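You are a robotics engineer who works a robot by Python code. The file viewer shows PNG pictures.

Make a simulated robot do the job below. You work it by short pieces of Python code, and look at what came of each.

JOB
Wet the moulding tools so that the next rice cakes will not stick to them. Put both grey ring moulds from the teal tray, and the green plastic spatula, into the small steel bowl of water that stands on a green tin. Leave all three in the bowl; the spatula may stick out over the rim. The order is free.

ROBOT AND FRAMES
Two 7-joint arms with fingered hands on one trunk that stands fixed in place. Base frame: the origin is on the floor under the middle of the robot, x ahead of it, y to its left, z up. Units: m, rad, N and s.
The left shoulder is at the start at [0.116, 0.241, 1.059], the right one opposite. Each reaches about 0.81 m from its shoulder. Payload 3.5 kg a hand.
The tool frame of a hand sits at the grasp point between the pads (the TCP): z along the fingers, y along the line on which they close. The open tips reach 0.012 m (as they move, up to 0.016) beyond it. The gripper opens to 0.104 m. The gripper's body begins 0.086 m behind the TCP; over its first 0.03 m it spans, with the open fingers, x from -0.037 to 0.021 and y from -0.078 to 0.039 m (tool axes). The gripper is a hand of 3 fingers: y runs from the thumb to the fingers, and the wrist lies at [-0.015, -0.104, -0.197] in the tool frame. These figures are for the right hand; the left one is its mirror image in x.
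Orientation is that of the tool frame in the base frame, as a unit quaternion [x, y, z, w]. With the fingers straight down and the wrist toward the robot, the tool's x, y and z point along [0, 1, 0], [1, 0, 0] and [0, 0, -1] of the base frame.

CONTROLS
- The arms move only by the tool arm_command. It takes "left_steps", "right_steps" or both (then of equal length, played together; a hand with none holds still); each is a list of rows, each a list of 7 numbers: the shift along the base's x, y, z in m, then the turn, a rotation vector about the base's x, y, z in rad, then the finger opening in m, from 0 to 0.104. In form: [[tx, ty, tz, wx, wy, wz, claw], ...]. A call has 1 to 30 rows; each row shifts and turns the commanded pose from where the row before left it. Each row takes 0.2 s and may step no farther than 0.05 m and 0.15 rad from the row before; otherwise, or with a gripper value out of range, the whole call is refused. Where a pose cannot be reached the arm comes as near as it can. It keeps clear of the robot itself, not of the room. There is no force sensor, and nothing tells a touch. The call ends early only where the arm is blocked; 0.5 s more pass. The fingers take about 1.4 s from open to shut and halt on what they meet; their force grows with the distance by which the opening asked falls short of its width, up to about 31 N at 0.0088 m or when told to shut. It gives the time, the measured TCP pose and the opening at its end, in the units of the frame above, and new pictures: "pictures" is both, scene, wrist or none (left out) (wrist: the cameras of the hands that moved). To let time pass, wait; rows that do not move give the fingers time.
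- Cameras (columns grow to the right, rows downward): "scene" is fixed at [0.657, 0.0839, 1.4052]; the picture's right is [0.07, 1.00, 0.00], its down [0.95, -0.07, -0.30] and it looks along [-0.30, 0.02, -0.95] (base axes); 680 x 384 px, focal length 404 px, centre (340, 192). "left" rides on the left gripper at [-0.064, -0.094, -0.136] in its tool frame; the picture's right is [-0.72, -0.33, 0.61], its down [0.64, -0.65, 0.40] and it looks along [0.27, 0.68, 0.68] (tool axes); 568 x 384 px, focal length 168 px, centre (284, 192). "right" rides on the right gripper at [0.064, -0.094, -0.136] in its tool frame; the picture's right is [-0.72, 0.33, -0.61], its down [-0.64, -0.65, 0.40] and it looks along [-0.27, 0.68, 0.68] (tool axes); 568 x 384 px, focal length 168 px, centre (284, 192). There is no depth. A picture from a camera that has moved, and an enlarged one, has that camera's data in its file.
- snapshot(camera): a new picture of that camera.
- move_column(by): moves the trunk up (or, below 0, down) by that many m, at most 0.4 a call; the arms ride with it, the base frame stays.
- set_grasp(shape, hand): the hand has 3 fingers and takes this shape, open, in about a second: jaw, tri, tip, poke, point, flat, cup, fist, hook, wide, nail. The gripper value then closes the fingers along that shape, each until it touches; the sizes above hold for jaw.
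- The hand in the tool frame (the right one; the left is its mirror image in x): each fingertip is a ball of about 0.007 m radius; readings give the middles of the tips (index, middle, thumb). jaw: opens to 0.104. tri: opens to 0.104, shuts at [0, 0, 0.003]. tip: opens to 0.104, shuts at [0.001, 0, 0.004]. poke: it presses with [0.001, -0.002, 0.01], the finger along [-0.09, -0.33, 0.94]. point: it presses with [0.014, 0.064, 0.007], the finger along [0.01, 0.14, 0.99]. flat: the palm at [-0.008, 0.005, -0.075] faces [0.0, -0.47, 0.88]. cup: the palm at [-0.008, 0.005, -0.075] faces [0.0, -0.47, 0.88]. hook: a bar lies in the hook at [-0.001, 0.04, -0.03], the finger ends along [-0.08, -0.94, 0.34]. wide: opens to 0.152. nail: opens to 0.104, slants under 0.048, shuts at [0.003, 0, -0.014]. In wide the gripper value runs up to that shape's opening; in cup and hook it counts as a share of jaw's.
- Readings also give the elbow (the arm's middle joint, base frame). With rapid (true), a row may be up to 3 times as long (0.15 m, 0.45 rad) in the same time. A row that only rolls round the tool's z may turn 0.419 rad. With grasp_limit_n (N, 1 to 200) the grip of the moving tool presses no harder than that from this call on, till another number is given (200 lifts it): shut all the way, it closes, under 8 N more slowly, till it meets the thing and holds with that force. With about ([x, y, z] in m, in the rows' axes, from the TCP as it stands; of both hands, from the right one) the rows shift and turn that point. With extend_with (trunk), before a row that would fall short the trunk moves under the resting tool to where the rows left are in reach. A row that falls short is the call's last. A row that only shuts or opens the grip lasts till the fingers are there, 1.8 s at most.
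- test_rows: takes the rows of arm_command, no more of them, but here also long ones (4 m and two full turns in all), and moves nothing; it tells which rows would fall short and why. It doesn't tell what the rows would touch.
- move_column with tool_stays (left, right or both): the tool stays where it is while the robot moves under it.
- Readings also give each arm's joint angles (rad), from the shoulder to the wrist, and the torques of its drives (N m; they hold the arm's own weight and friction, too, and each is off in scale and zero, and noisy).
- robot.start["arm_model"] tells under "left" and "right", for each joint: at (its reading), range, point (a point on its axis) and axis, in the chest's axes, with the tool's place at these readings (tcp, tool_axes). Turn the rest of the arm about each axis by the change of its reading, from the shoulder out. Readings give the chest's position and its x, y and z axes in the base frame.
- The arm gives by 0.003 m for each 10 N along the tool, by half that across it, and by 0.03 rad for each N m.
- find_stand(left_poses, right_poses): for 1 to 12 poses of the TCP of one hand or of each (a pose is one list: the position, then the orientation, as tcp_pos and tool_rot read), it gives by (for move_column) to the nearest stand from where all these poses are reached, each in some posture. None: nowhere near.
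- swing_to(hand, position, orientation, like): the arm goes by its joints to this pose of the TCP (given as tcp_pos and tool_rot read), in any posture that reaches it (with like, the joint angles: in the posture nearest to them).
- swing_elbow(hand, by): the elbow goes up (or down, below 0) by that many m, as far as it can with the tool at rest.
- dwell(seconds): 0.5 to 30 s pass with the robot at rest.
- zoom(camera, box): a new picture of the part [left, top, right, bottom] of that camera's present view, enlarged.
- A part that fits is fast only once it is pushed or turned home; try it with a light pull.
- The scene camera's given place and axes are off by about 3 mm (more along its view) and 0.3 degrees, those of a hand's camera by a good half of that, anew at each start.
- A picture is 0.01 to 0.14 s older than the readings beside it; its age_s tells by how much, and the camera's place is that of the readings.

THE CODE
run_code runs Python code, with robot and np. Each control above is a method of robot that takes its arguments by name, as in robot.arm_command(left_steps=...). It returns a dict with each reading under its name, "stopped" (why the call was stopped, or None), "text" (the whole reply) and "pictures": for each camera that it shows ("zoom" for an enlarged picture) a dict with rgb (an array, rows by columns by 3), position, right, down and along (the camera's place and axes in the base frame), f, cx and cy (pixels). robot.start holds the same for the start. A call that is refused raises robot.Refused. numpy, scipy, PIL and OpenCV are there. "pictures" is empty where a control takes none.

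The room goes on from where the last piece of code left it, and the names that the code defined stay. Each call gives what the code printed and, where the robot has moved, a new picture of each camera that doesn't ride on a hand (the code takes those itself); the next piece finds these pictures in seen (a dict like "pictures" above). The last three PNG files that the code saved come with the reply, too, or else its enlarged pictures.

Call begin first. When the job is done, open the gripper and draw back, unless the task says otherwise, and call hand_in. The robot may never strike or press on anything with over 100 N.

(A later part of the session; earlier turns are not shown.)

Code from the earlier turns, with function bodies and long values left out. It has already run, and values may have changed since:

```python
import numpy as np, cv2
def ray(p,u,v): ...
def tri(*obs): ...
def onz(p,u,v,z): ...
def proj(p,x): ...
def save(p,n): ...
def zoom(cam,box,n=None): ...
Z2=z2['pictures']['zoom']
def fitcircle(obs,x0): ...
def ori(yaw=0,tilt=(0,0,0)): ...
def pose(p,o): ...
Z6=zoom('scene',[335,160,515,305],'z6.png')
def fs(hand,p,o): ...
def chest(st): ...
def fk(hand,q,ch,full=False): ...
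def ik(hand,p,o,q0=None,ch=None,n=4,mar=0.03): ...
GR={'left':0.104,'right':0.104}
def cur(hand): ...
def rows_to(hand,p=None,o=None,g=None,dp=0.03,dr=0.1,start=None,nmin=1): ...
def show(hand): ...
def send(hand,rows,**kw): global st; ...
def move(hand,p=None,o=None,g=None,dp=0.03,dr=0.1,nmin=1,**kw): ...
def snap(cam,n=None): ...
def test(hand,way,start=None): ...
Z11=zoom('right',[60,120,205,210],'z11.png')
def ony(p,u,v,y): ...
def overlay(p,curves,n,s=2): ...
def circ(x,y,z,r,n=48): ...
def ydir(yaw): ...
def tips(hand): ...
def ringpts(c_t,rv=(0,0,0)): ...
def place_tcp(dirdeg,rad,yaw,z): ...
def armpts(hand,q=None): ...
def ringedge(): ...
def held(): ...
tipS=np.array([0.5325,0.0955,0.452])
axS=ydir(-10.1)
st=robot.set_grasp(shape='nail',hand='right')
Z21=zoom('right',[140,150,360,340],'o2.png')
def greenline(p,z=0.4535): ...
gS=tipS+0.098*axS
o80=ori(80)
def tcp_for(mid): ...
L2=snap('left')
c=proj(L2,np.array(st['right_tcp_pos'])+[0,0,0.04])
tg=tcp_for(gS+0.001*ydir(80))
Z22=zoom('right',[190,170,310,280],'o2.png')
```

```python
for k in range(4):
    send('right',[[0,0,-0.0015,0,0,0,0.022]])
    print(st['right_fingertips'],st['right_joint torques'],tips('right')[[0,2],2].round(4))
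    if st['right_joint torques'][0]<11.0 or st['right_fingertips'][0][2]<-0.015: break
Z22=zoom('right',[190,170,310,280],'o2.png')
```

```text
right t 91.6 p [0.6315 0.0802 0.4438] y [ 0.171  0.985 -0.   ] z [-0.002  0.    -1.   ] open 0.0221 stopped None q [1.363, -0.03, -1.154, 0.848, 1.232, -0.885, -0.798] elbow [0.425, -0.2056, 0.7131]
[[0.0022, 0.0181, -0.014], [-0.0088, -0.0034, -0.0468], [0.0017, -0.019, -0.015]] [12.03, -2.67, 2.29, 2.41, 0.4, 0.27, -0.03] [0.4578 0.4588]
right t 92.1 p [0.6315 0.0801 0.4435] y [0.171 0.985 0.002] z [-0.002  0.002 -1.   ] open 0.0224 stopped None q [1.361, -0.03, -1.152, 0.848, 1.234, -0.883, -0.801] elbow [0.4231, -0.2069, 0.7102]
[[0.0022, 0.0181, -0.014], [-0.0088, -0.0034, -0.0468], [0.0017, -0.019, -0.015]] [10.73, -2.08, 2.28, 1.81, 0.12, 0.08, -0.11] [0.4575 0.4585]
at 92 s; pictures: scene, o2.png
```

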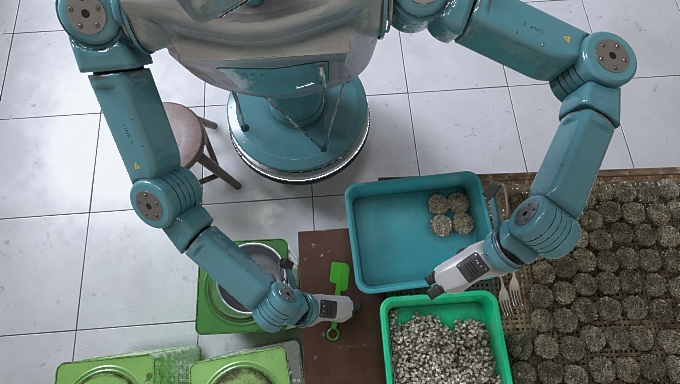

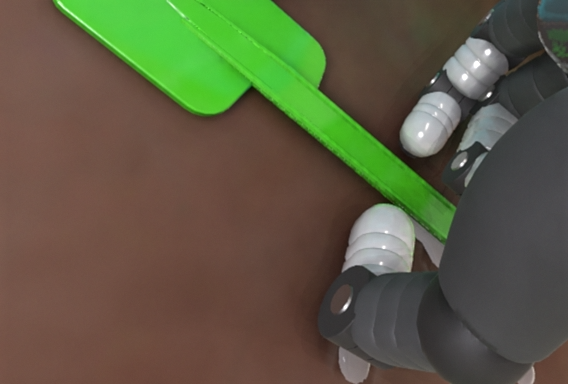

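```python
send('right',[[0,0,0,0,0,0,0.0]],grasp_limit_n=5)
print(st['right_fingertips'])
send('right',[[0,0,0,0,0,0,0.0]]*3)
print(st['right_fingertips'])
zoom('right',[170,160,330,310],'o1.png')
send('right',[[0,0,0.008,0,0,0,0.0]]*3)
print(st['right_fingertips'])
Z23=zoom('right',[170,160,330,310],'o2.png')
```

```text
right t 93.0 p [0.6317 0.0802 0.4436] y [0.175 0.985 0.002] z [-0.002  0.002 -1.   ] open 0.0095 stopped None q [1.361, -0.03, -1.152, 0.848, 1.236, -0.883, -0.801] elbow [0.4231, -0.2069, 0.7102]
[[0.0032, 0.0096, -0.0143], [-0.0088, -0.0034, -0.0468], [0.0023, -0.0133, -0.0153]]
right t 94.0 p [0.6316 0.0799 0.4435] y [0.175 0.985 0.   ] z [ 0.  0. -1.] open 0.0078 stopped None q [1.361, -0.028, -1.152, 0.848, 1.232, -0.883, -0.798] elbow [0.4231, -0.2069, 0.7102]
[[0.0048, 0.0103, -0.0135], [-0.0085, -0.0029, -0.0547], [0.0026, -0.0123, -0.015]]
right t 95.0 p [0.6305 0.0785 0.4645] y [0.173 0.985 0.   ] z [ 0.  0. -1.] open 0.007 stopped None q [1.381, 0.01, -1.154, 0.956, 1.204, -0.93, -0.71] elbow [0.4299, -0.2163, 0.7158]
[[0.004, 0.0097, -0.0137], [-0.0089, -0.0031, -0.0554], [0.003, -0.0115, -0.0147]]
at 95 s; pictures: scene, o1.png, o2.png
```

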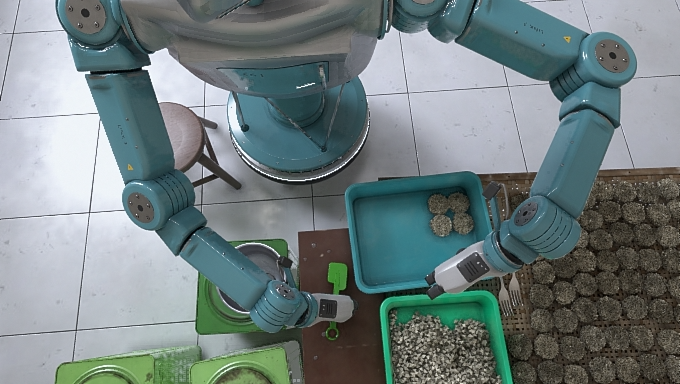

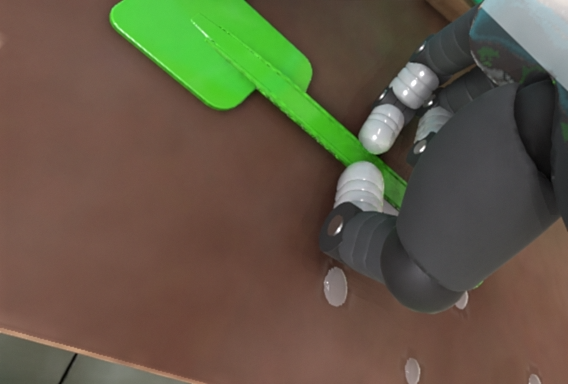

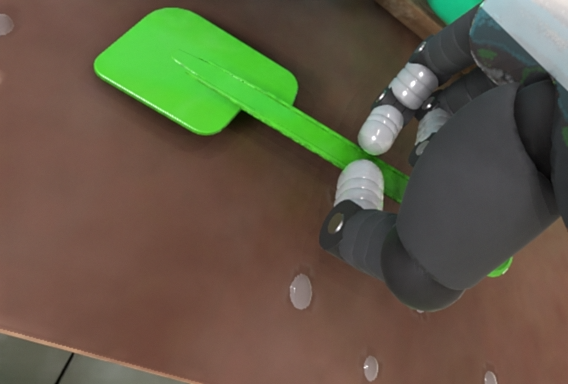

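```python
S2=zoom('scene',[305,250,375,350],'o1.png')
Z24=zoom('right',[245,200,305,255],'o2.png')
L2=snap('left');c=proj(L2,np.array(st['right_tcp_pos']))
Z20=zoom('left',[c[0]-35,max(0,c[1]-35),c[0]+35,max(0,c[1]-35)+60],'o3.png')
```

```text
at 95 s; pictures: o1.png, o2.png, o3.png
```

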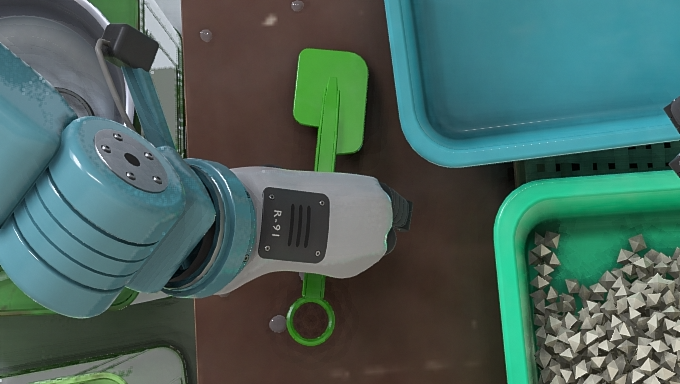

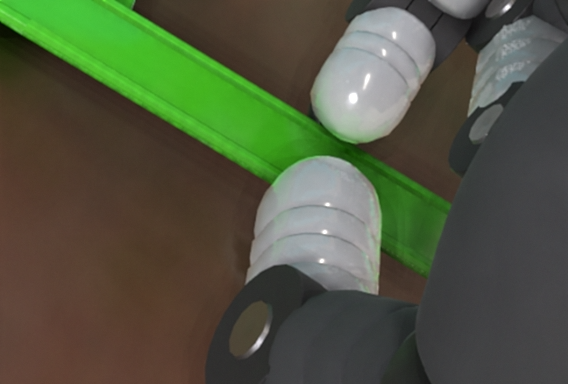

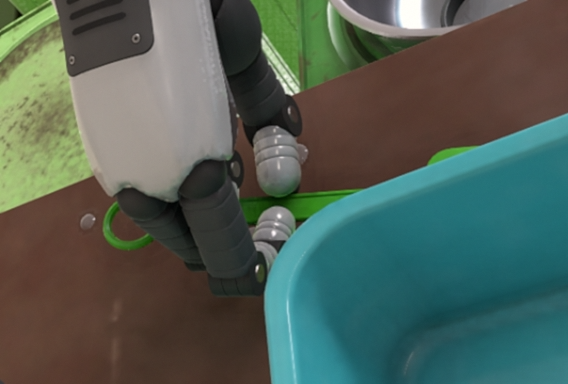

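```python
print('c1',tri((S2,302,51),(Z23,95,66)),'c2',tri((S2,364,57),(Z23,168,9)),'c3',tri((S2,296,122),(Z23,208,134)))
print('ring',tri((S2,310.5,321),(Z20,131,222)))
print(tips('right').round(4))
Z24a=zoom('right',[170,160,330,310])
send('right',[[0,0,0.004,0,0,0,0.0]]*3)
print(st['right_fingertips'])
Z25=zoom('right',[170,160,330,310],'o2.png')
S3=zoom('scene',[305,250,375,350],'o1.png')
```

```text
c1 (array([0.5333, 0.07  , 0.4569]), [0.0009, 0.0009]) c2 (array([0.5395, 0.1073, 0.4527]), [0.0012, 0.0012]) c3 (array([0.5745, 0.0639, 0.4631]), [0.0004, 0.0004])
ring (array([0.6874, 0.0659, 0.4867]), [0.0013, 0.0013])
[[0.6282 0.0887 0.4782]
 [0.6387 0.0739 0.5199]
 [0.6256 0.0677 0.4792]]
right t 96.1 p [0.6305 0.0794 0.4776] y [0.173 0.985 0.   ] z [ 0.  0. -1.] open 0.0059 stopped None q [1.391, 0.024, -1.15, 1.0, 1.196, -0.955, -0.677] elbow [0.4312, -0.2224, 0.7172]
[[0.004, 0.0097, -0.0137], [-0.0089, -0.0031, -0.0554], [0.003, -0.0115, -0.0147]]
at 96 s; pictures: scene, o2.png, o1.png
```

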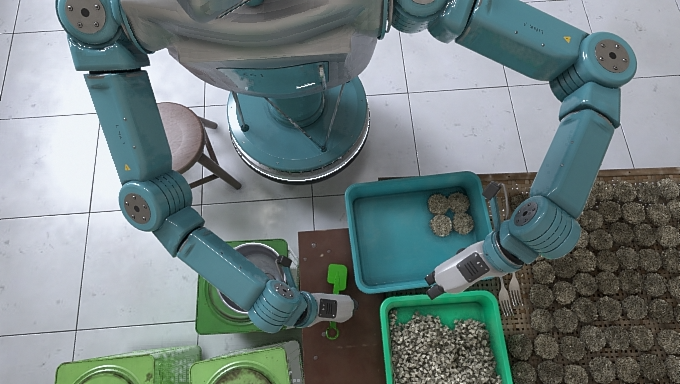

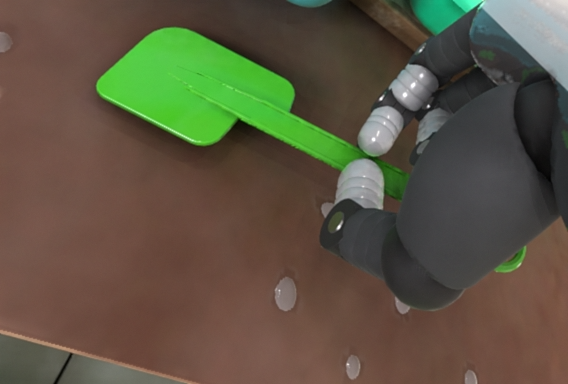

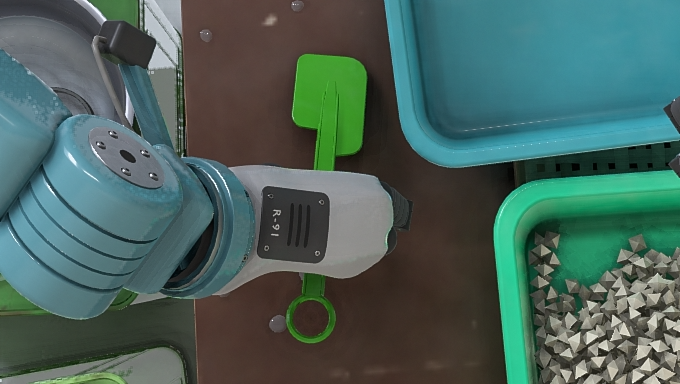

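```python
p=cur('right')[0]
move('right',p+0.024*axS+[0,-0.003,-0.008],o80,dp=0.006)
p=cur('right')[0]
move('right',[p[0],p[1],0.4445],o80,dp=0.005)
send('right',[[0,0,0,0,0,0,0.012],[0,0,0,0,0,0,0.022]])
send('right',[[0,0,0.008,0,0,0,0.022]]*3)
move('right',[0.629,0.078,0.470],o80,dp=0.015)
Z26=zoom('right',[170,160,330,310],'o2.png')
S4=zoom('scene',[305,260,375,360],'o1.png')
greenline(Z26);greenline(S4)
```

```text
right t 97.5 p [0.653  0.0725 0.4696] y [ 0.173  0.985 -0.   ] z [-0.002  0.    -1.   ] open 0.0053 stopped None q [1.44, -0.033, -1.15, 0.799, 1.304, -0.927, -0.831] elbow [0.4383, -0.2046, 0.7303]
right t 99.2 p [0.6545 0.0721 0.4454] y [0.175 0.985 0.004] z [ 0.002  0.004 -1.   ] open 0.0 stopped None q [1.485, -0.063, -1.332, 0.668, 1.527, -0.812, -0.929] elbow [0.4431, -0.1947, 0.7389]
right t 100.8 p [0.6537 0.0717 0.444 ] y [ 0.173  0.985 -0.002] z [-0.002 -0.002 -1.   ] open 0.024 stopped None q [1.482, -0.063, -1.333, 0.667, 1.525, -0.812, -0.93] elbow [0.4416, -0.1953, 0.7381]
right t 101.9 p [0.6538 0.0719 0.4671] y [ 0.173  0.985 -0.002] z [-0.002 -0.002 -1.   ] open 0.0221 stopped None q [1.527, -0.005, -1.381, 0.798, 1.52, -0.826, -0.813] elbow [0.4474, -0.2128, 0.748]
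right t 102.7 p [0.63   0.0768 0.4716] y [ 0.173  0.985 -0.002] z [-0.    -0.002 -1.   ] open 0.0221 stopped None q [1.515, 0.065, -1.429, 0.993, 1.426, -0.798, -0.637] elbow [0.4484, -0.2323, 0.7388]
0.03 [-0.0265  0.0138]; 0.05 [-0.0257  0.0168]; 0.07 [-0.0236  0.0183]; 0.09 [-0.0061  0.0115]; 0.13 [-0.0027  0.009 ]; s [0.0253 0.1946]
0.03 [-0.0278  0.0119]; 0.05 [-0.0272  0.0147]; 0.07 [-0.0254  0.0159]; 0.13 [-0.0047  0.0055]; s [0.0252 0.1964]
at 103 s; pictures: scene, o2.png, o1.png
```

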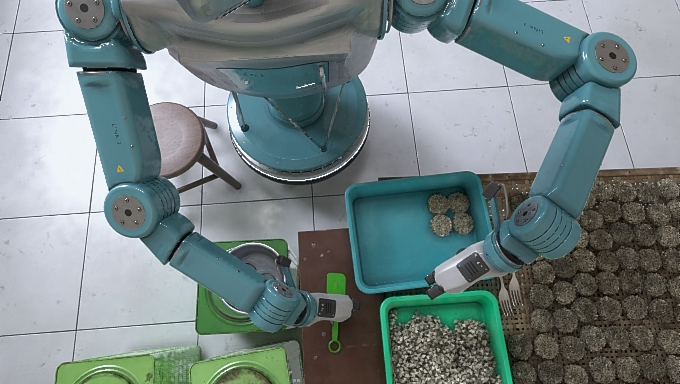

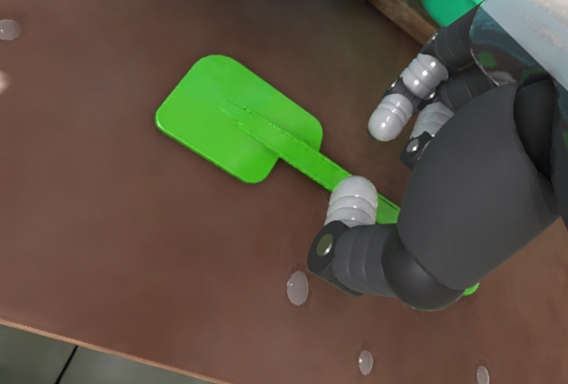

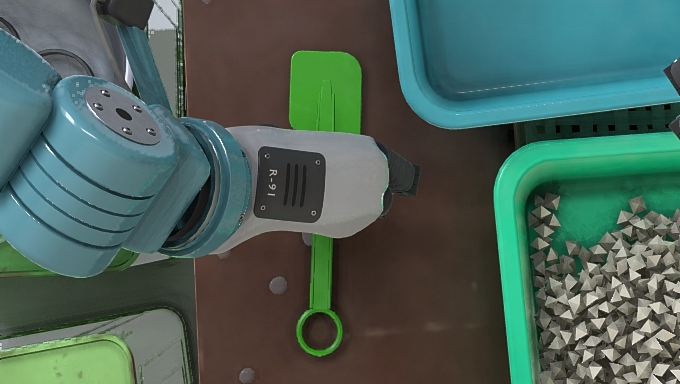

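```python
tipS=tipS+0.0253*axS-0.0068*ydir(79.9);aS=-5.1;axS=ydir(aS)
def greenline(p,z=0.4535):
    im=p['rgb'].astype(int);m=(im[...,1]>im[...,0]+35)&(im[...,1]>im[...,2]+60)
    vs,us=np.nonzero(m);o=np.array(p['position'])
    D=np.array(p['along'])+np.outer((us-p['cx'])/p['f'],p['right'])+np.outer((vs-p['cy'])/p['f'],p['down'])
    P=o+D*((z-o[2])/D[:,2])[:,None]
    d=P-tipS;s=d@axS;l=d@ydir(aS+90)
    for s0 in (0.01,0.03,0.05,0.056,0.062,0.068,0.074,0.09,0.11,0.13):
        k=(abs(s-s0)<0.002)&(abs(l)<0.035)
        if k.sum()>10: print(s0,np.percentile(l[k],[1,99]).round(4),end='; ')
    k=(abs(l)<0.03)&(s>-0.02)&(s<0.2);print('s',np.percentile(s[k],[0.05,99.95]).round(4))
greenline(Z26)
oS=ori(aS+90)
def tcp_for(mid,o): return np.array(mid)-o.apply([0.003,-0.0005,-0.015])
tg=tcp_for(tipS+0.074*axS+0.0005*ydir(aS+90),oS);print(tg)
move('right',[tg[0],tg[1],0.456],oS,dp=0.008)
move('right',[tg[0],tg[1],0.447],oS,dp=0.004)
print(st['right_joint torques'])
send('right',[[0,0,-0.002,0,0,0,0.022]]*3);print(st['right_joint torques'])
Z27=zoom('right',[190,170,310,280],'o1.png')
```

```text
0.01 [-0.0208  0.0208]; 0.03 [-0.0211  0.0213]; 0.05 [-0.0071  0.0213]; 0.056 [-0.0047  0.021 ]; 0.062 [-0.0049  0.0179]; 0.068 [-0.005   0.0075]; 0.074 [-0.0053  0.0074]; 0.11 [-0.0026  0.0067]; s [0.0004 0.1694]
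[0.63299949 0.07851978 0.437     ]
right t 103.5 p [0.6316 0.0786 0.4547] y [0.094 0.996 0.006] z [ 0.004  0.006 -1.   ] open 0.0221 stopped None q [1.489, 0.0, -1.388, 0.84, 1.515, -0.826, -0.869] elbow [0.4438, -0.2113, 0.7368]
right t 104.5 p [0.6327 0.0796 0.448 ] y [0.088 0.996 0.002] z [ 0.006  0.002 -1.   ] open 0.0221 stopped None q [1.499, -0.031, -1.431, 0.763, 1.595, -0.801, -0.939] elbow [0.4468, -0.2039, 0.7392]
[13.85, -2.62, 3.59, 2.13, 0.37, 0.24, 0.04]
right t 105.3 p [0.635  0.0803 0.4431] y [0.088 0.996 0.004] z [ 0.006  0.004 -1.   ] open 0.0224 stopped None q [1.491, -0.045, -1.422, 0.73, 1.6, -0.799, -0.967] elbow [0.4423, -0.1998, 0.738]
[11.72, -2.8, 2.85, 1.21, 0.27, 0.26, -0.07]
at 105 s; pictures: scene, o1.png
```

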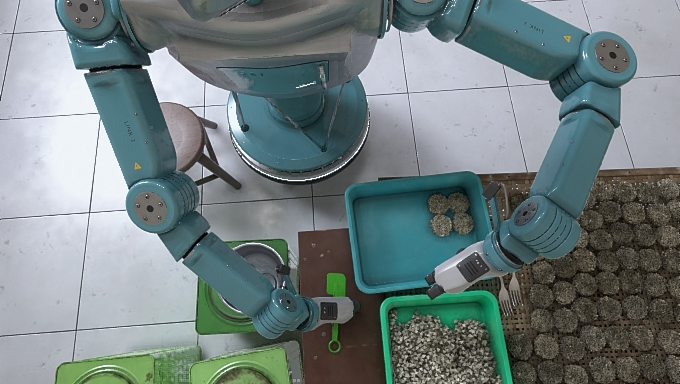

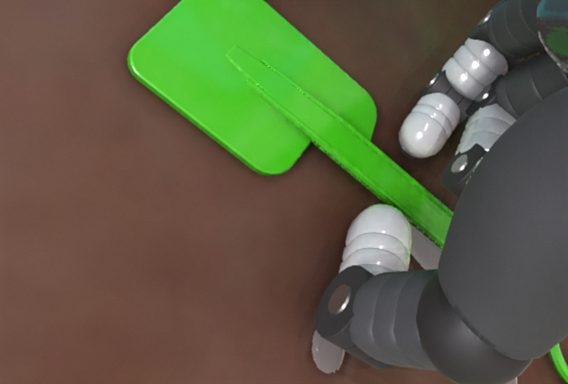

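```python
send('right',[[0,0,0,0,0,0,0.0]],grasp_limit_n=5)
print(st['right_fingertips'])
send('right',[[0,0,0,0,0,0,0.0]]*2)
print(st['right_fingertips'])
ims=[zoom('right',[190,170,310,280])['rgb']]
send('right',[[0,0,0.008,0,0,0,0.0]])
print(st['right_fingertips'])
ims.append(zoom('right',[190,170,310,280])['rgb'])
for k in range(6):
    st=robot.dwell(seconds=1.5);print(st['time'],st['right_opening'],st['right_fingertips'])
    if k in (1,5): ims.append(zoom('right',[190,170,310,280])['rgb'])
save(np.vstack([np.hstack(ims[:2]),np.hstack(ims[2:4])]),'o1.png')
```

```text
right t 106.0 p [0.6347 0.0802 0.4435] y [ 0.088  0.996 -0.002] z [-0.004 -0.002 -1.   ] open 0.0112 stopped None q [1.492, -0.054, -1.421, 0.712, 1.606, -0.812, -0.972] elbow [0.4418, -0.194, 0.7376]
[[0.0027, 0.0098, -0.013], [-0.0088, -0.0039, -0.0466], [0.0031, -0.0139, -0.0147]]
right t 106.9 p [0.6347 0.0801 0.4433] y [ 0.088  0.996 -0.002] z [-0.004 -0.002 -1.   ] open 0.0079 stopped None q [1.492, -0.054, -1.421, 0.712, 1.606, -0.812, -0.972] elbow [0.4418, -0.194, 0.7376]
[[0.0032, 0.009, -0.0144], [-0.009, -0.0042, -0.0532], [0.003, -0.013, -0.0151]]
right t 107.5 p [0.6345 0.0796 0.4499] y [ 0.088  0.996 -0.004] z [-0.004 -0.004 -1.   ] open 0.006 stopped None q [1.504, -0.033, -1.428, 0.759, 1.59, -0.817, -0.93] elbow [0.444, -0.2042, 0.7413]
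[[0.0041, 0.0094, -0.0125], [-0.0089, -0.0036, -0.0571], [0.0021, -0.013, -0.0152]]
109.0 0.0059 [[0.0041, 0.0094, -0.0125], [-0.0089, -0.0036, -0.0571], [0.0021, -0.013, -0.0152]]
110.5 0.0058 [[0.0029, 0.0094, -0.0137], [-0.0092, -0.0024, -0.0569], [0.0039, -0.0135, -0.0148]]
112.0 0.0058 [[0.0029, 0.0094, -0.0137], [-0.0092, -0.0024, -0.0569], [0.0039, -0.0135, -0.0148]]
113.5 0.0058 [[0.0029, 0.0094, -0.0137], [-0.0092, -0.0024, -0.0569], [0.0039, -0.0135, -0.0148]]
115.0 0.0058 [[0.0029, 0.0094, -0.0137], [-0.0092, -0.0024, -0.0569], [0.0039, -0.0135, -0.0148]]
116.5 0.0058 [[0.0029, 0.0094, -0.0137], [-0.0092, -0.0024, -0.0569], [0.0039, -0.0135, -0.0148]]
at 117 s; pictures: scene, o1.png
```

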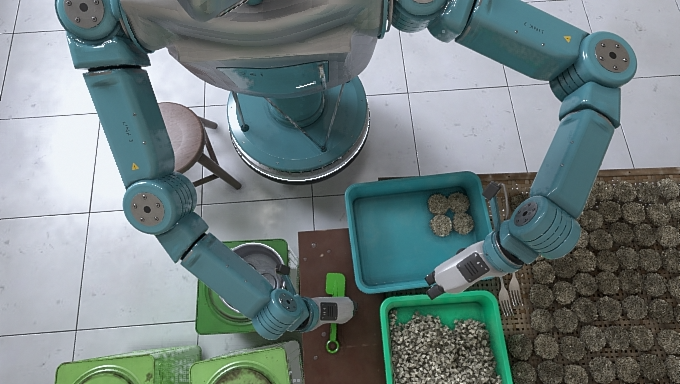

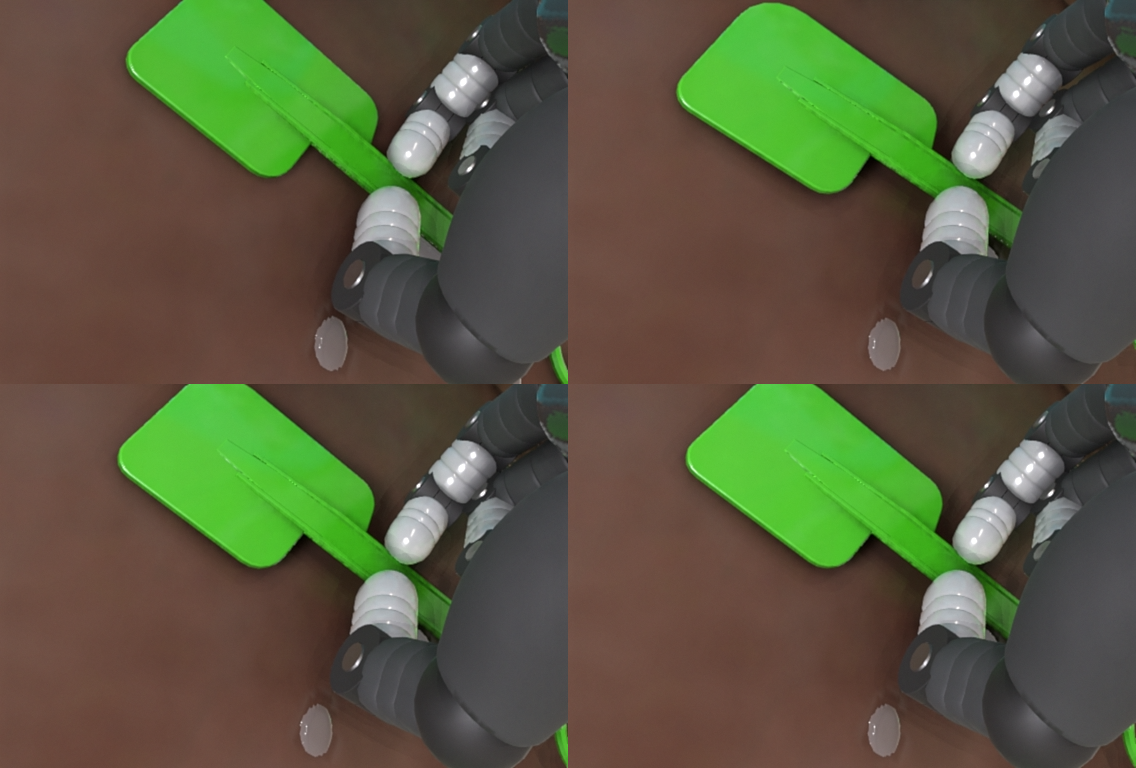

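```python
ims=[zoom('right',[170,160,330,310])['rgb']]
send('right',[[0,0,0.004,0,0,0,0.0]]*2);print(st['right_fingertips'])
ims.append(zoom('right',[170,160,330,310])['rgb'])
send('right',[[0,0,0.004,0,0,0,0.0]]*2);print(st['right_fingertips'])
ims.append(zoom('right',[170,160,330,310])['rgb'])
st=robot.dwell(seconds=1.5);print(st['time'],st['right_opening'],st['right_fingertips'])
Z28=zoom('right',[170,160,330,310]);ims.append(Z28['rgb'])
save(np.vstack([np.hstack(ims[:2]),np.hstack(ims[2:4])]),'o1.png')
S5=zoom('scene',[305,260,375,360],'o2.png')
```

```text
right t 117.4 p [0.633  0.0805 0.4583] y [ 0.086  0.996 -0.004] z [-0.002 -0.004 -1.   ] open 0.0058 stopped None q [1.515, -0.016, -1.431, 0.806, 1.576, -0.822, -0.89] elbow [0.4466, -0.2043, 0.7444]
[[0.0041, 0.0081, -0.0134], [-0.0092, -0.0024, -0.0569], [0.0039, -0.0135, -0.0148]]
right t 118.1 p [0.6334 0.0796 0.4641] y [ 0.088  0.996 -0.004] z [-0.004 -0.004 -1.   ] open 0.0061 stopped None q [1.527, -0.002, -1.433, 0.841, 1.566, -0.831, -0.86] elbow [0.4468, -0.2111, 0.7468]
[[0.0048, 0.0071, -0.0147], [-0.0092, -0.0024, -0.0569], [0.0033, -0.0141, -0.0142]]
119.6 0.0051 [[0.004, 0.0075, -0.0138], [-0.0079, -0.0032, -0.0567], [0.0029, -0.0123, -0.0145]]
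at 120 s; pictures: scene, o1.png, o2.png
```

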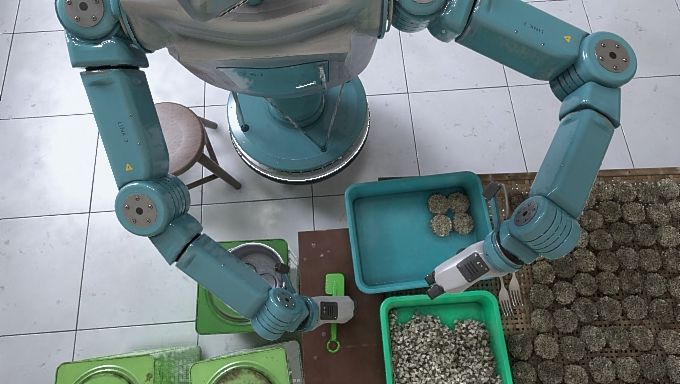

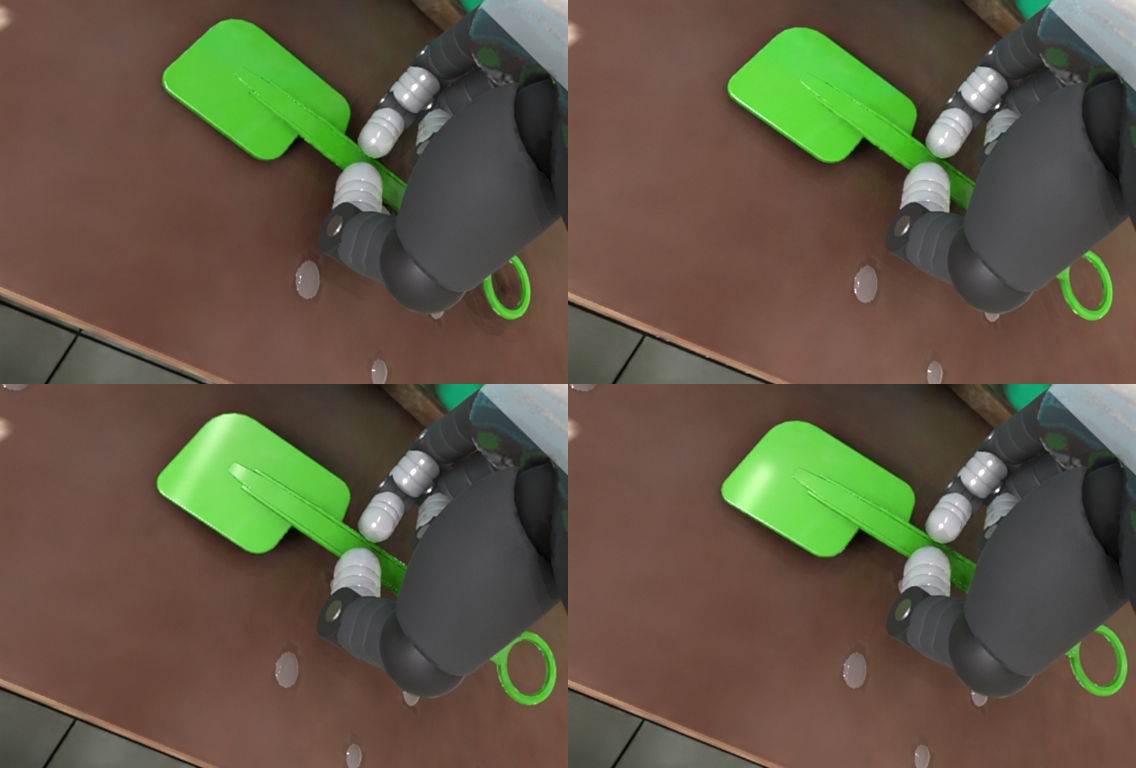

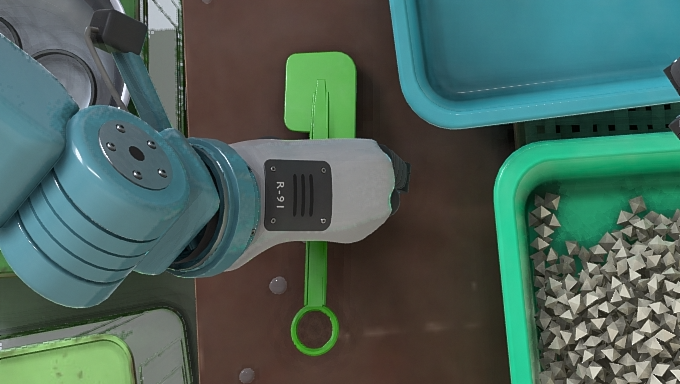

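```python
p=cur('right')[0]
move('right',[p[0],p[1],0.4465],oS,dp=0.005);print(st['right_fingertips'])
move('right',[0.63,0.04,0.4465],ori(70),dp=0.008,dr=0.05);print(st['right_fingertips'])
zoom('right',[150,150,350,330],'o1.png')
if st['right_opening']>0.003:
    move('right',[0.625,0.035,0.4465],ori(35),dp=0.008,dr=0.07);print(st['right_fingertips'])
zoom('right',[150,150,350,330],'o2.png')
```

```text
right t 120.8 p [0.6351 0.0795 0.4473] y [0.09  0.996 0.006] z [ 0.004  0.006 -1.   ] open 0.005 stopped None q [1.491, -0.03, -1.414, 0.764, 1.578, -0.806, -0.937] elbow [0.443, -0.203, 0.741]
[[0.004, 0.0075, -0.0138], [-0.0079, -0.0032, -0.0567], [0.0029, -0.0123, -0.0145]]
right t 122.5 p [0.6288 0.0407 0.4475] y [ 0.337  0.941 -0.005] z [-0.005 -0.003 -1.   ] open 0.0044 stopped None q [1.508, 0.188, -1.539, 1.124, 1.323, -0.661, -0.361] elbow [0.4468, -0.2712, 0.7364]
[[0.0039, 0.008, -0.0134], [-0.0079, -0.0032, -0.0567], [0.0029, -0.0123, -0.0145]]
right t 124.7 p [0.6258 0.034  0.4468] y [0.819 0.573 0.005] z [ 0.006 -0.001 -1.   ] open 0.0039 stopped None q [1.361, 0.22, -1.438, 1.375, 0.473, -0.883, 0.738] elbow [0.4207, -0.2794, 0.7091]
[[0.0032, 0.0072, -0.0129], [-0.0079, -0.0032, -0.0567], [0.0029, -0.0123, -0.0145]]
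at 125 s; pictures: scene, o1.png, o2.png
```

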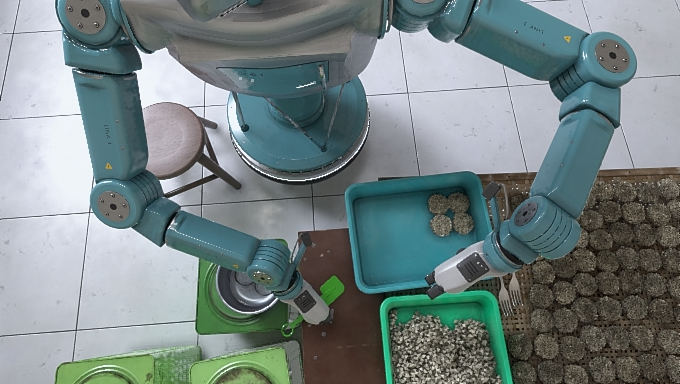

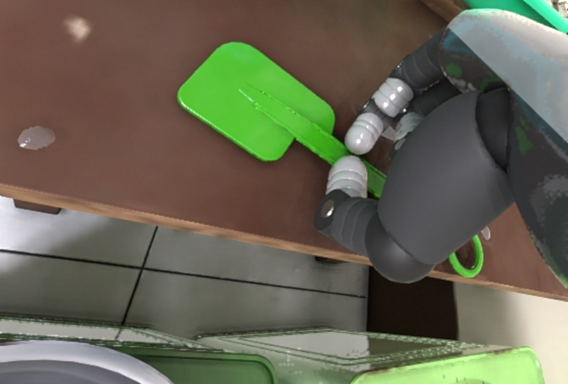

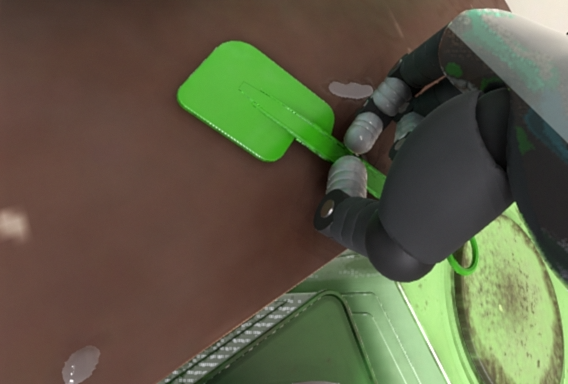

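```python
Zt=zoom('right',[150,150,350,330])
print('edge',onz(Zt,165,383,0.45).round(4),onz(Zt,345,250,0.45).round(4))
move('right',[0.61,0.025,0.4465],ori(2),dp=0.008,dr=0.07);print(st['right_fingertips'])
move('right',[0.61,0.011,0.4455],ori(2),dp=0.005);print(st['right_fingertips'])
Z29=zoom('right',[150,150,350,330],'o2.png')
S6=zoom('scene',[265,255,365,345],'o1.png')
```

```text
edge [ 0.5333 -0.0007  0.45  ] [0.6051 0.0009 0.45  ]
right t 126.9 p [0.61   0.0255 0.4468] y [ 0.999  0.031 -0.006] z [-0.006 -0.    -1.   ] open 0.0039 stopped None q [1.227, 0.115, -1.34, 1.428, 0.126, -1.323, 1.286] elbow [0.3981, -0.2476, 0.674]
[[0.0032, 0.0072, -0.0129], [-0.0079, -0.0032, -0.0567], [0.0029, -0.0123, -0.0145]]
right t 128.1 p [0.6096 0.0128 0.4471] y [0.999 0.034 0.003] z [ 0.003  0.006 -1.   ] open 0.0035 stopped None q [1.23, 0.166, -1.356, 1.473, 0.131, -1.307, 1.304] elbow [0.396, -0.2655, 0.6775]
[[0.0032, 0.0072, -0.0129], [-0.0079, -0.0032, -0.0567], [0.0023, -0.0124, -0.0141]]
at 128 s; pictures: scene, o2.png, o1.png
```

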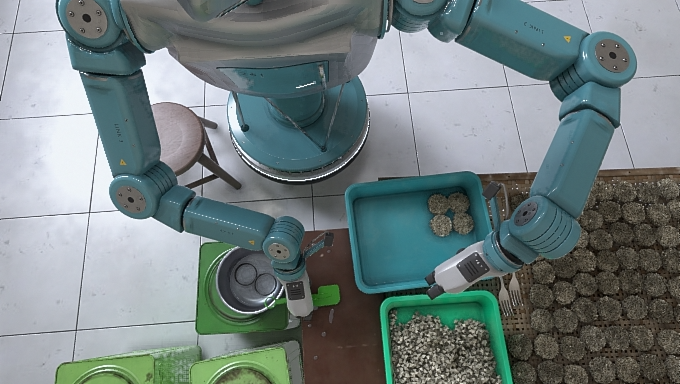

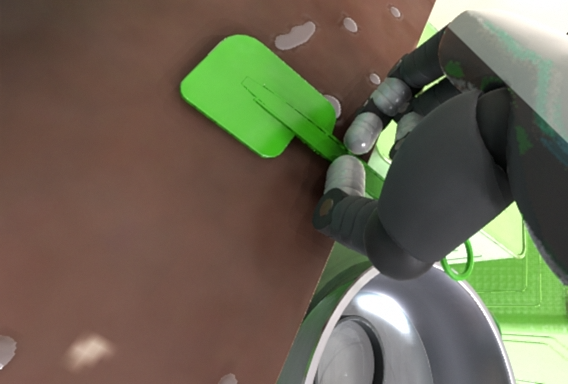

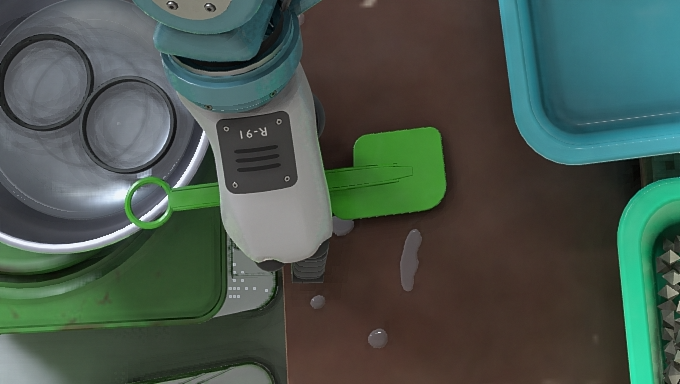

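```python
send('right',[[0,0,-0.0015,0,0,0,0.0]])
send('right',[[0,0,0,0,0,0,0.012],[0,0,0,0,0,0,0.024]])
send('right',[[0,0,0.008,0,0,0,0.024]]*3)
move('right',[0.61,-0.02,0.51],ori(2),dp=0.015)
st=robot.set_grasp(shape='jaw',hand='right');GR['right']=0.104
move('right',None,None,g=0.032,grasp_limit_n=8);print(st['right_fingertips'])
Z30=zoom('right',[150,170,350,350],'o2.png')
S7=zoom('scene',[265,255,365,345],'o1.png')
tipS=np.array([0.608,0.09,0.452]);aS=-92;axS=ydir(aS)
greenline(Z30);greenline(S7)
```

```text
right t 128.5 p [0.6108 0.0113 0.4455] y [0.999 0.034 0.004] z [ 0.004  0.007 -1.   ] open 0.0039 stopped None q [1.229, 0.168, -1.356, 1.471, 0.129, -1.304, 1.304] elbow [0.3937, -0.2641, 0.6775]
right t 129.9 p [0.6099 0.0115 0.4439] y [0.999 0.034 0.003] z [ 0.003  0.006 -1.   ] open 0.0232 stopped None q [1.227, 0.168, -1.358, 1.47, 0.129, -1.302, 1.304] elbow [0.3937, -0.2641, 0.6775]
right t 131.0 p [0.6094 0.0099 0.4681] y [0.999 0.034 0.003] z [ 0.003  0.006 -1.   ] open 0.0236 stopped None q [1.246, 0.182, -1.332, 1.543, 0.152, -1.372, 1.283] elbow [0.3988, -0.2655, 0.6803]
right t 132.2 p [ 0.61   -0.0178  0.5092] y [0.999 0.042 0.006] z [ 0.006 -0.003 -1.   ] open 0.0236 stopped None q [1.295, 0.286, -1.295, 1.723, 0.23, -1.468, 1.244] elbow [0.4065, -0.298, 0.6948]
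right t 135.0 p [ 0.6099 -0.0178  0.5092] y [0.999 0.042 0.003] z [ 0.003 -0.003 -1.   ] open 0.0324 stopped None q [1.295, 0.286, -1.293, 1.721, 0.23, -1.468, 1.244] elbow [0.4065, -0.298, 0.6948]
[[0.0062, 0.0224, 0.0038], [-0.0108, 0.0222, 0.0043], [-0.0002, -0.023, 0.0017]]
0.01 [-0.0257  0.0158]; 0.03 [-0.0248  0.0174]; 0.05 [-0.0198  0.0185]; 0.056 [-0.0068  0.0184]; 0.062 [-0.0063  0.0156]; 0.068 [-0.0062  0.0056]; 0.074 [-0.0058  0.0059]; 0.09 [-0.005   0.0067]; 0.11 [-0.0041  0.0082]; 0.13 [-0.0036 -0.0016]; s [0.002  0.1998]
0.01 [-0.0235  0.0161]; 0.03 [-0.0231  0.0189]; 0.05 [-0.0203  0.0202]; 0.056 [-0.0058  0.0205]; 0.062 [-0.005   0.0198]; 0.068 [-0.0052  0.0114]; 0.074 [-0.0049  0.0064]; 0.09 [-0.004   0.0073]; s [0.0046 0.1755]
at 135 s; pictures: scene, o2.png, o1.png
```

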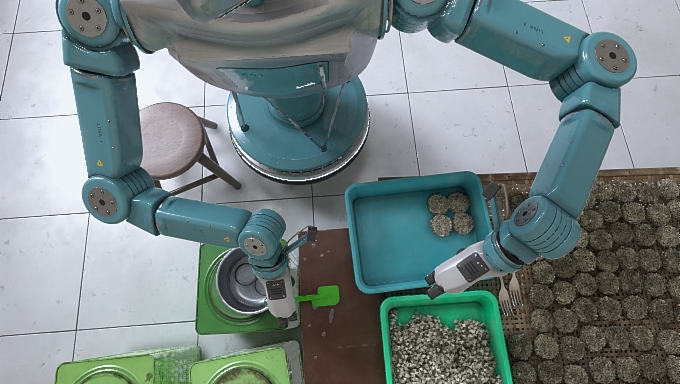

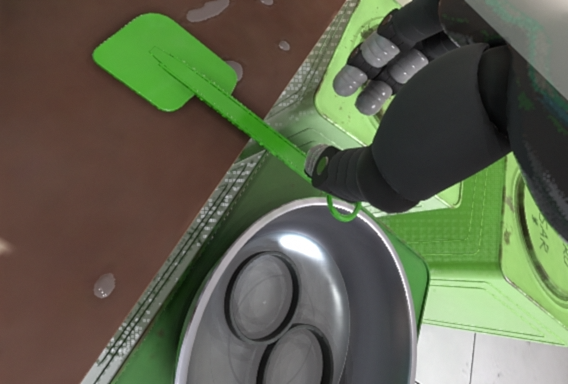

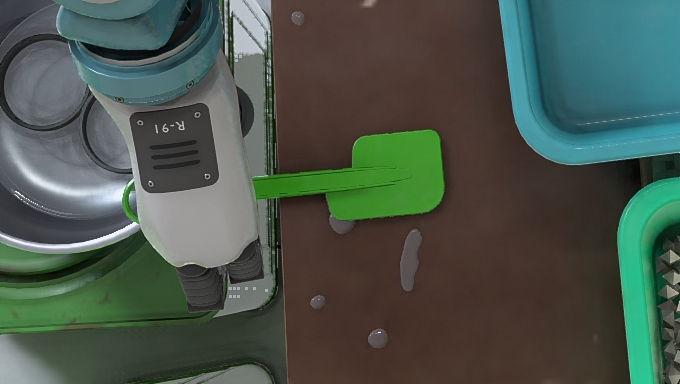

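```python
oJ=ori(1.5)
move('right',[0.6055,-0.019,0.472],oJ,dp=0.012)
move('right',[0.6055,-0.019,0.4548],oJ,dp=0.005)
print(tips('right').round(4))
ims=[zoom('right',[170,160,330,310])['rgb']]
send('right',[[0,0,0,0,0,0,0.0]],grasp_limit_n=8)
send('right',[[0,0,0,0,0,0,0.0]]*3);print(st['right_fingertips'])
ims.append(zoom('right',[170,160,330,310])['rgb'])
send('right',[[0,0,0.004,0,0,0,0.0]]*3);print(st['right_fingertips'])
ims.append(zoom('right',[170,160,330,310])['rgb'])
for k in range(3):
    st=robot.dwell(seconds=1.5);print(st['time'],st['right_opening'],st['right_fingertips'])
Z31=zoom('right',[170,160,330,310]);ims.append(Z31['rgb'])
save(np.vstack([np.hstack(ims[:2]),np.hstack(ims[2:4])]),'o1.png')
S8=zoom('scene',[265,255,365,345],'o2.png')
```

```text
right t 136.2 p [ 0.6056 -0.0189  0.473 ] y [ 1.     0.023 -0.007] z [-0.007 -0.004 -1.   ] open 0.0337 stopped None q [1.237, 0.272, -1.314, 1.646, 0.175, -1.4, 1.271] elbow [0.3963, -0.2944, 0.6845]
right t 137.5 p [ 0.6068 -0.0191  0.4549] y [1.    0.025 0.004] z [ 0.004  0.004 -1.   ] open 0.0337 stopped None q [1.21, 0.269, -1.323, 1.602, 0.138, -1.342, 1.286] elbow [0.39, -0.2942, 0.6748]
[[ 0.6297 -0.0119  0.4514]
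 [ 0.6292 -0.0291  0.4518]
 [ 0.5823 -0.019   0.4515]]
right t 139.3 p [ 0.6068 -0.0192  0.4549] y [1.    0.025 0.004] z [ 0.004  0.004 -1.   ] open 0.0078 stopped None q [1.21, 0.269, -1.325, 1.604, 0.138, -1.344, 1.286] elbow [0.39, -0.2942, 0.6748]
right t 140.0 p [ 0.6068 -0.0192  0.4549] y [1.    0.025 0.004] z [ 0.004  0.004 -1.   ] open 0.0076 stopped None q [1.21, 0.269, -1.325, 1.604, 0.138, -1.344, 1.286] elbow [0.39, -0.2942, 0.6748]
[[0.0064, 0.0069, 0.0036], [-0.012, 0.008, 0.0047], [0.0003, -0.0156, 0.003]]
right t 141.3 p [ 0.6055 -0.0203  0.4675] y [1.    0.025 0.007] z [ 0.007  0.004 -1.   ] open 0.0076 stopped None q [1.236, 0.279, -1.332, 1.639, 0.161, -1.375, 1.293] elbow [0.3962, -0.2968, 0.6795]
[[0.0064, 0.0069, 0.0036], [-0.012, 0.008, 0.0047], [0.0003, -0.0156, 0.003]]
142.8 0.0076 [[0.0064, 0.0069, 0.0036], [-0.012, 0.008, 0.0047], [0.0003, -0.0156, 0.003]]
144.3 0.0076 [[0.0064, 0.0069, 0.0036], [-0.012, 0.008, 0.0047], [0.0003, -0.0156, 0.003]]
145.8 0.0076 [[0.0064, 0.0069, 0.0036], [-0.012, 0.008, 0.0047], [0.0003, -0.0156, 0.003]]
at 146 s; pictures: scene, o1.png, o2.png
```

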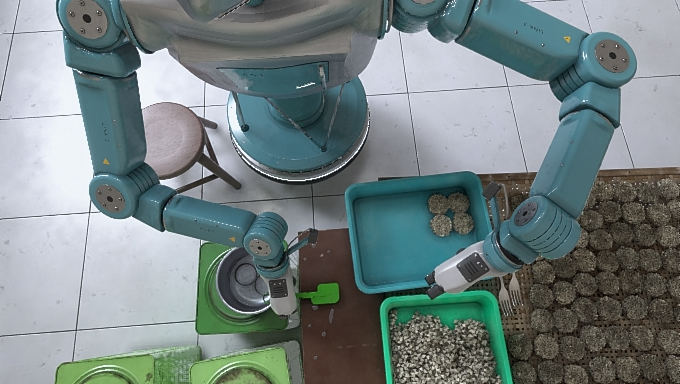

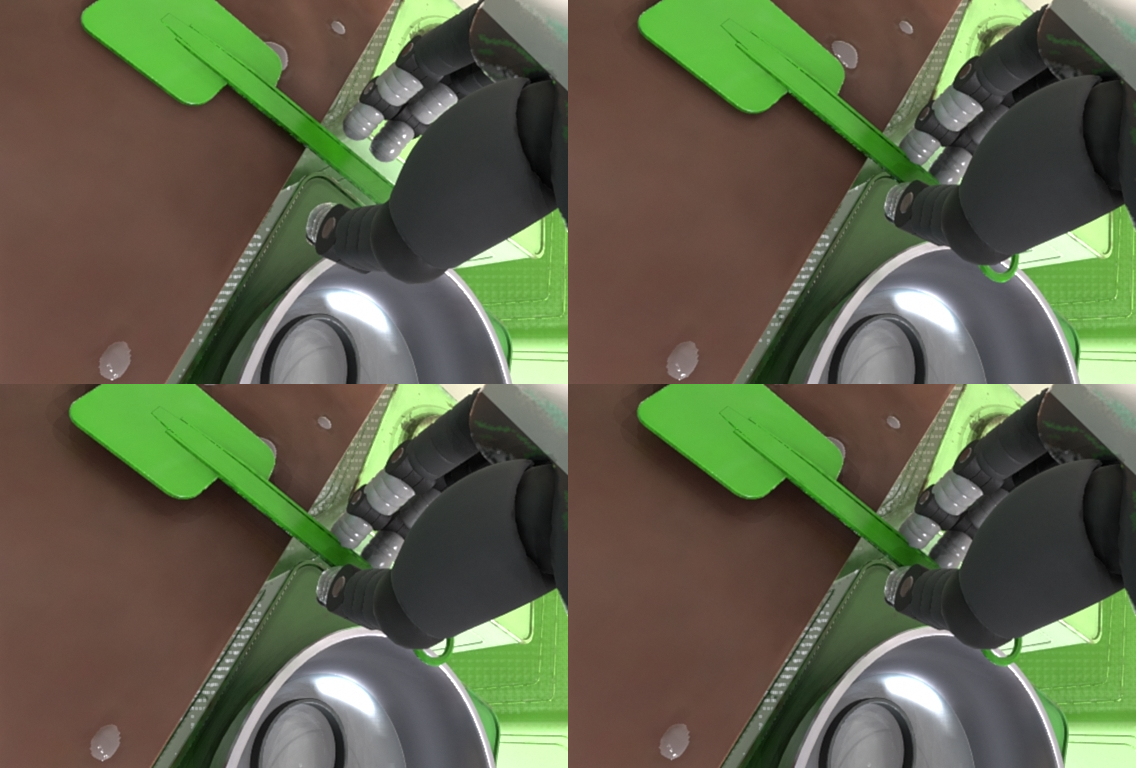

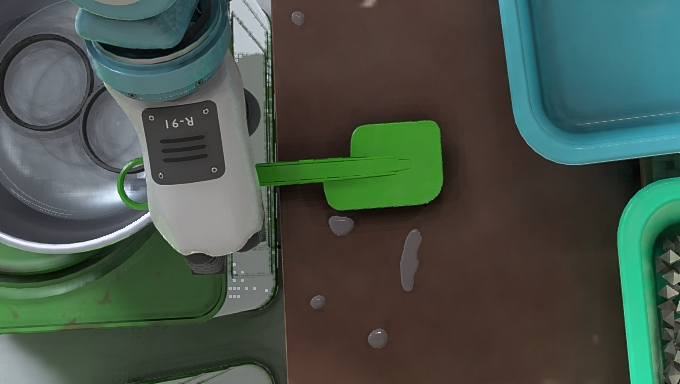

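```python
Z32=zoom('right',[150,140,350,330])
greenline(Z32,0.4655);greenline(S8,0.4655)
p,o=cur('right')
print('c1',tri((Z31,70,24),(S8,438,123)),'c3',tri((Z31,187,115),(S8,353,127)))
move('right',[0.60,-0.03,0.50],oJ,dp=0.012)
move('right',[0.585,-0.13,0.50],ori(59),dp=0.015,dr=0.08)
print(st['right_fingertips'])
Z33=zoom('right',[130,150,350,370],'o1.png')
cs=[(circ(0.547,-0.123,0.402,0.0865),(255,0,0)),(circ(0.547,-0.123,0.3455,0.065),(255,255,0)),(circ(0.5595,-0.098,0.356,0.0275),(0,255,255)),(circ(0.529,-0.15,0.356,0.0275),(0,255,255))]
overlay(Z33,cs,'o1.png')
```

```text
0.01 [-0.0297  0.0092]; 0.03 [-0.029   0.0118]; 0.05 [-0.0252  0.0127]; 0.056 [-0.0114  0.013 ]; 0.062 [-0.0111  0.0113]; 0.068 [-0.0111  0.001 ]; 0.074 [-0.0107  0.0011]; 0.09 [-0.0092  0.0018]; 0.11 [-0.0052  0.0015]; s [0.0044 0.1999]
0.01 [-0.0274  0.0119]; 0.03 [-0.0273  0.0147]; 0.05 [-0.0251  0.0155]; 0.056 [-0.0103  0.0154]; 0.062 [-0.0106  0.0147]; 0.068 [-0.0103  0.0077]; 0.074 [-0.01    0.0009]; 0.09 [-0.0091  0.0017]; s [0.005  0.1762]
c1 (array([0.5811, 0.0851, 0.4647]), [0.0002, 0.0002]) c3 (array([0.58  , 0.0405, 0.4666]), [0.0009, 0.0009])
right t 146.8 p [ 0.6014 -0.0312  0.5003] y [ 1.     0.025 -0.001] z [-0.001 -0.004 -1.   ] open 0.0076 stopped None q [1.26, 0.323, -1.292, 1.759, 0.213, -1.473, 1.26] elbow [0.399, -0.3106, 0.6879]
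right t 149.8 p [ 0.581  -0.1303  0.4993] y [0.516 0.857 0.004] z [ 0.003  0.003 -1.   ] open 0.0073 stopped None q [1.501, 0.822, -1.508, 1.798, 1.119, -0.672, -0.012] elbow [0.3811, -0.4403, 0.7769]
[[0.0064, 0.0069, 0.0036], [-0.012, 0.008, 0.0047], [-0.001, -0.015, 0.003]]
at 150 s; pictures: scene, o1.png
```

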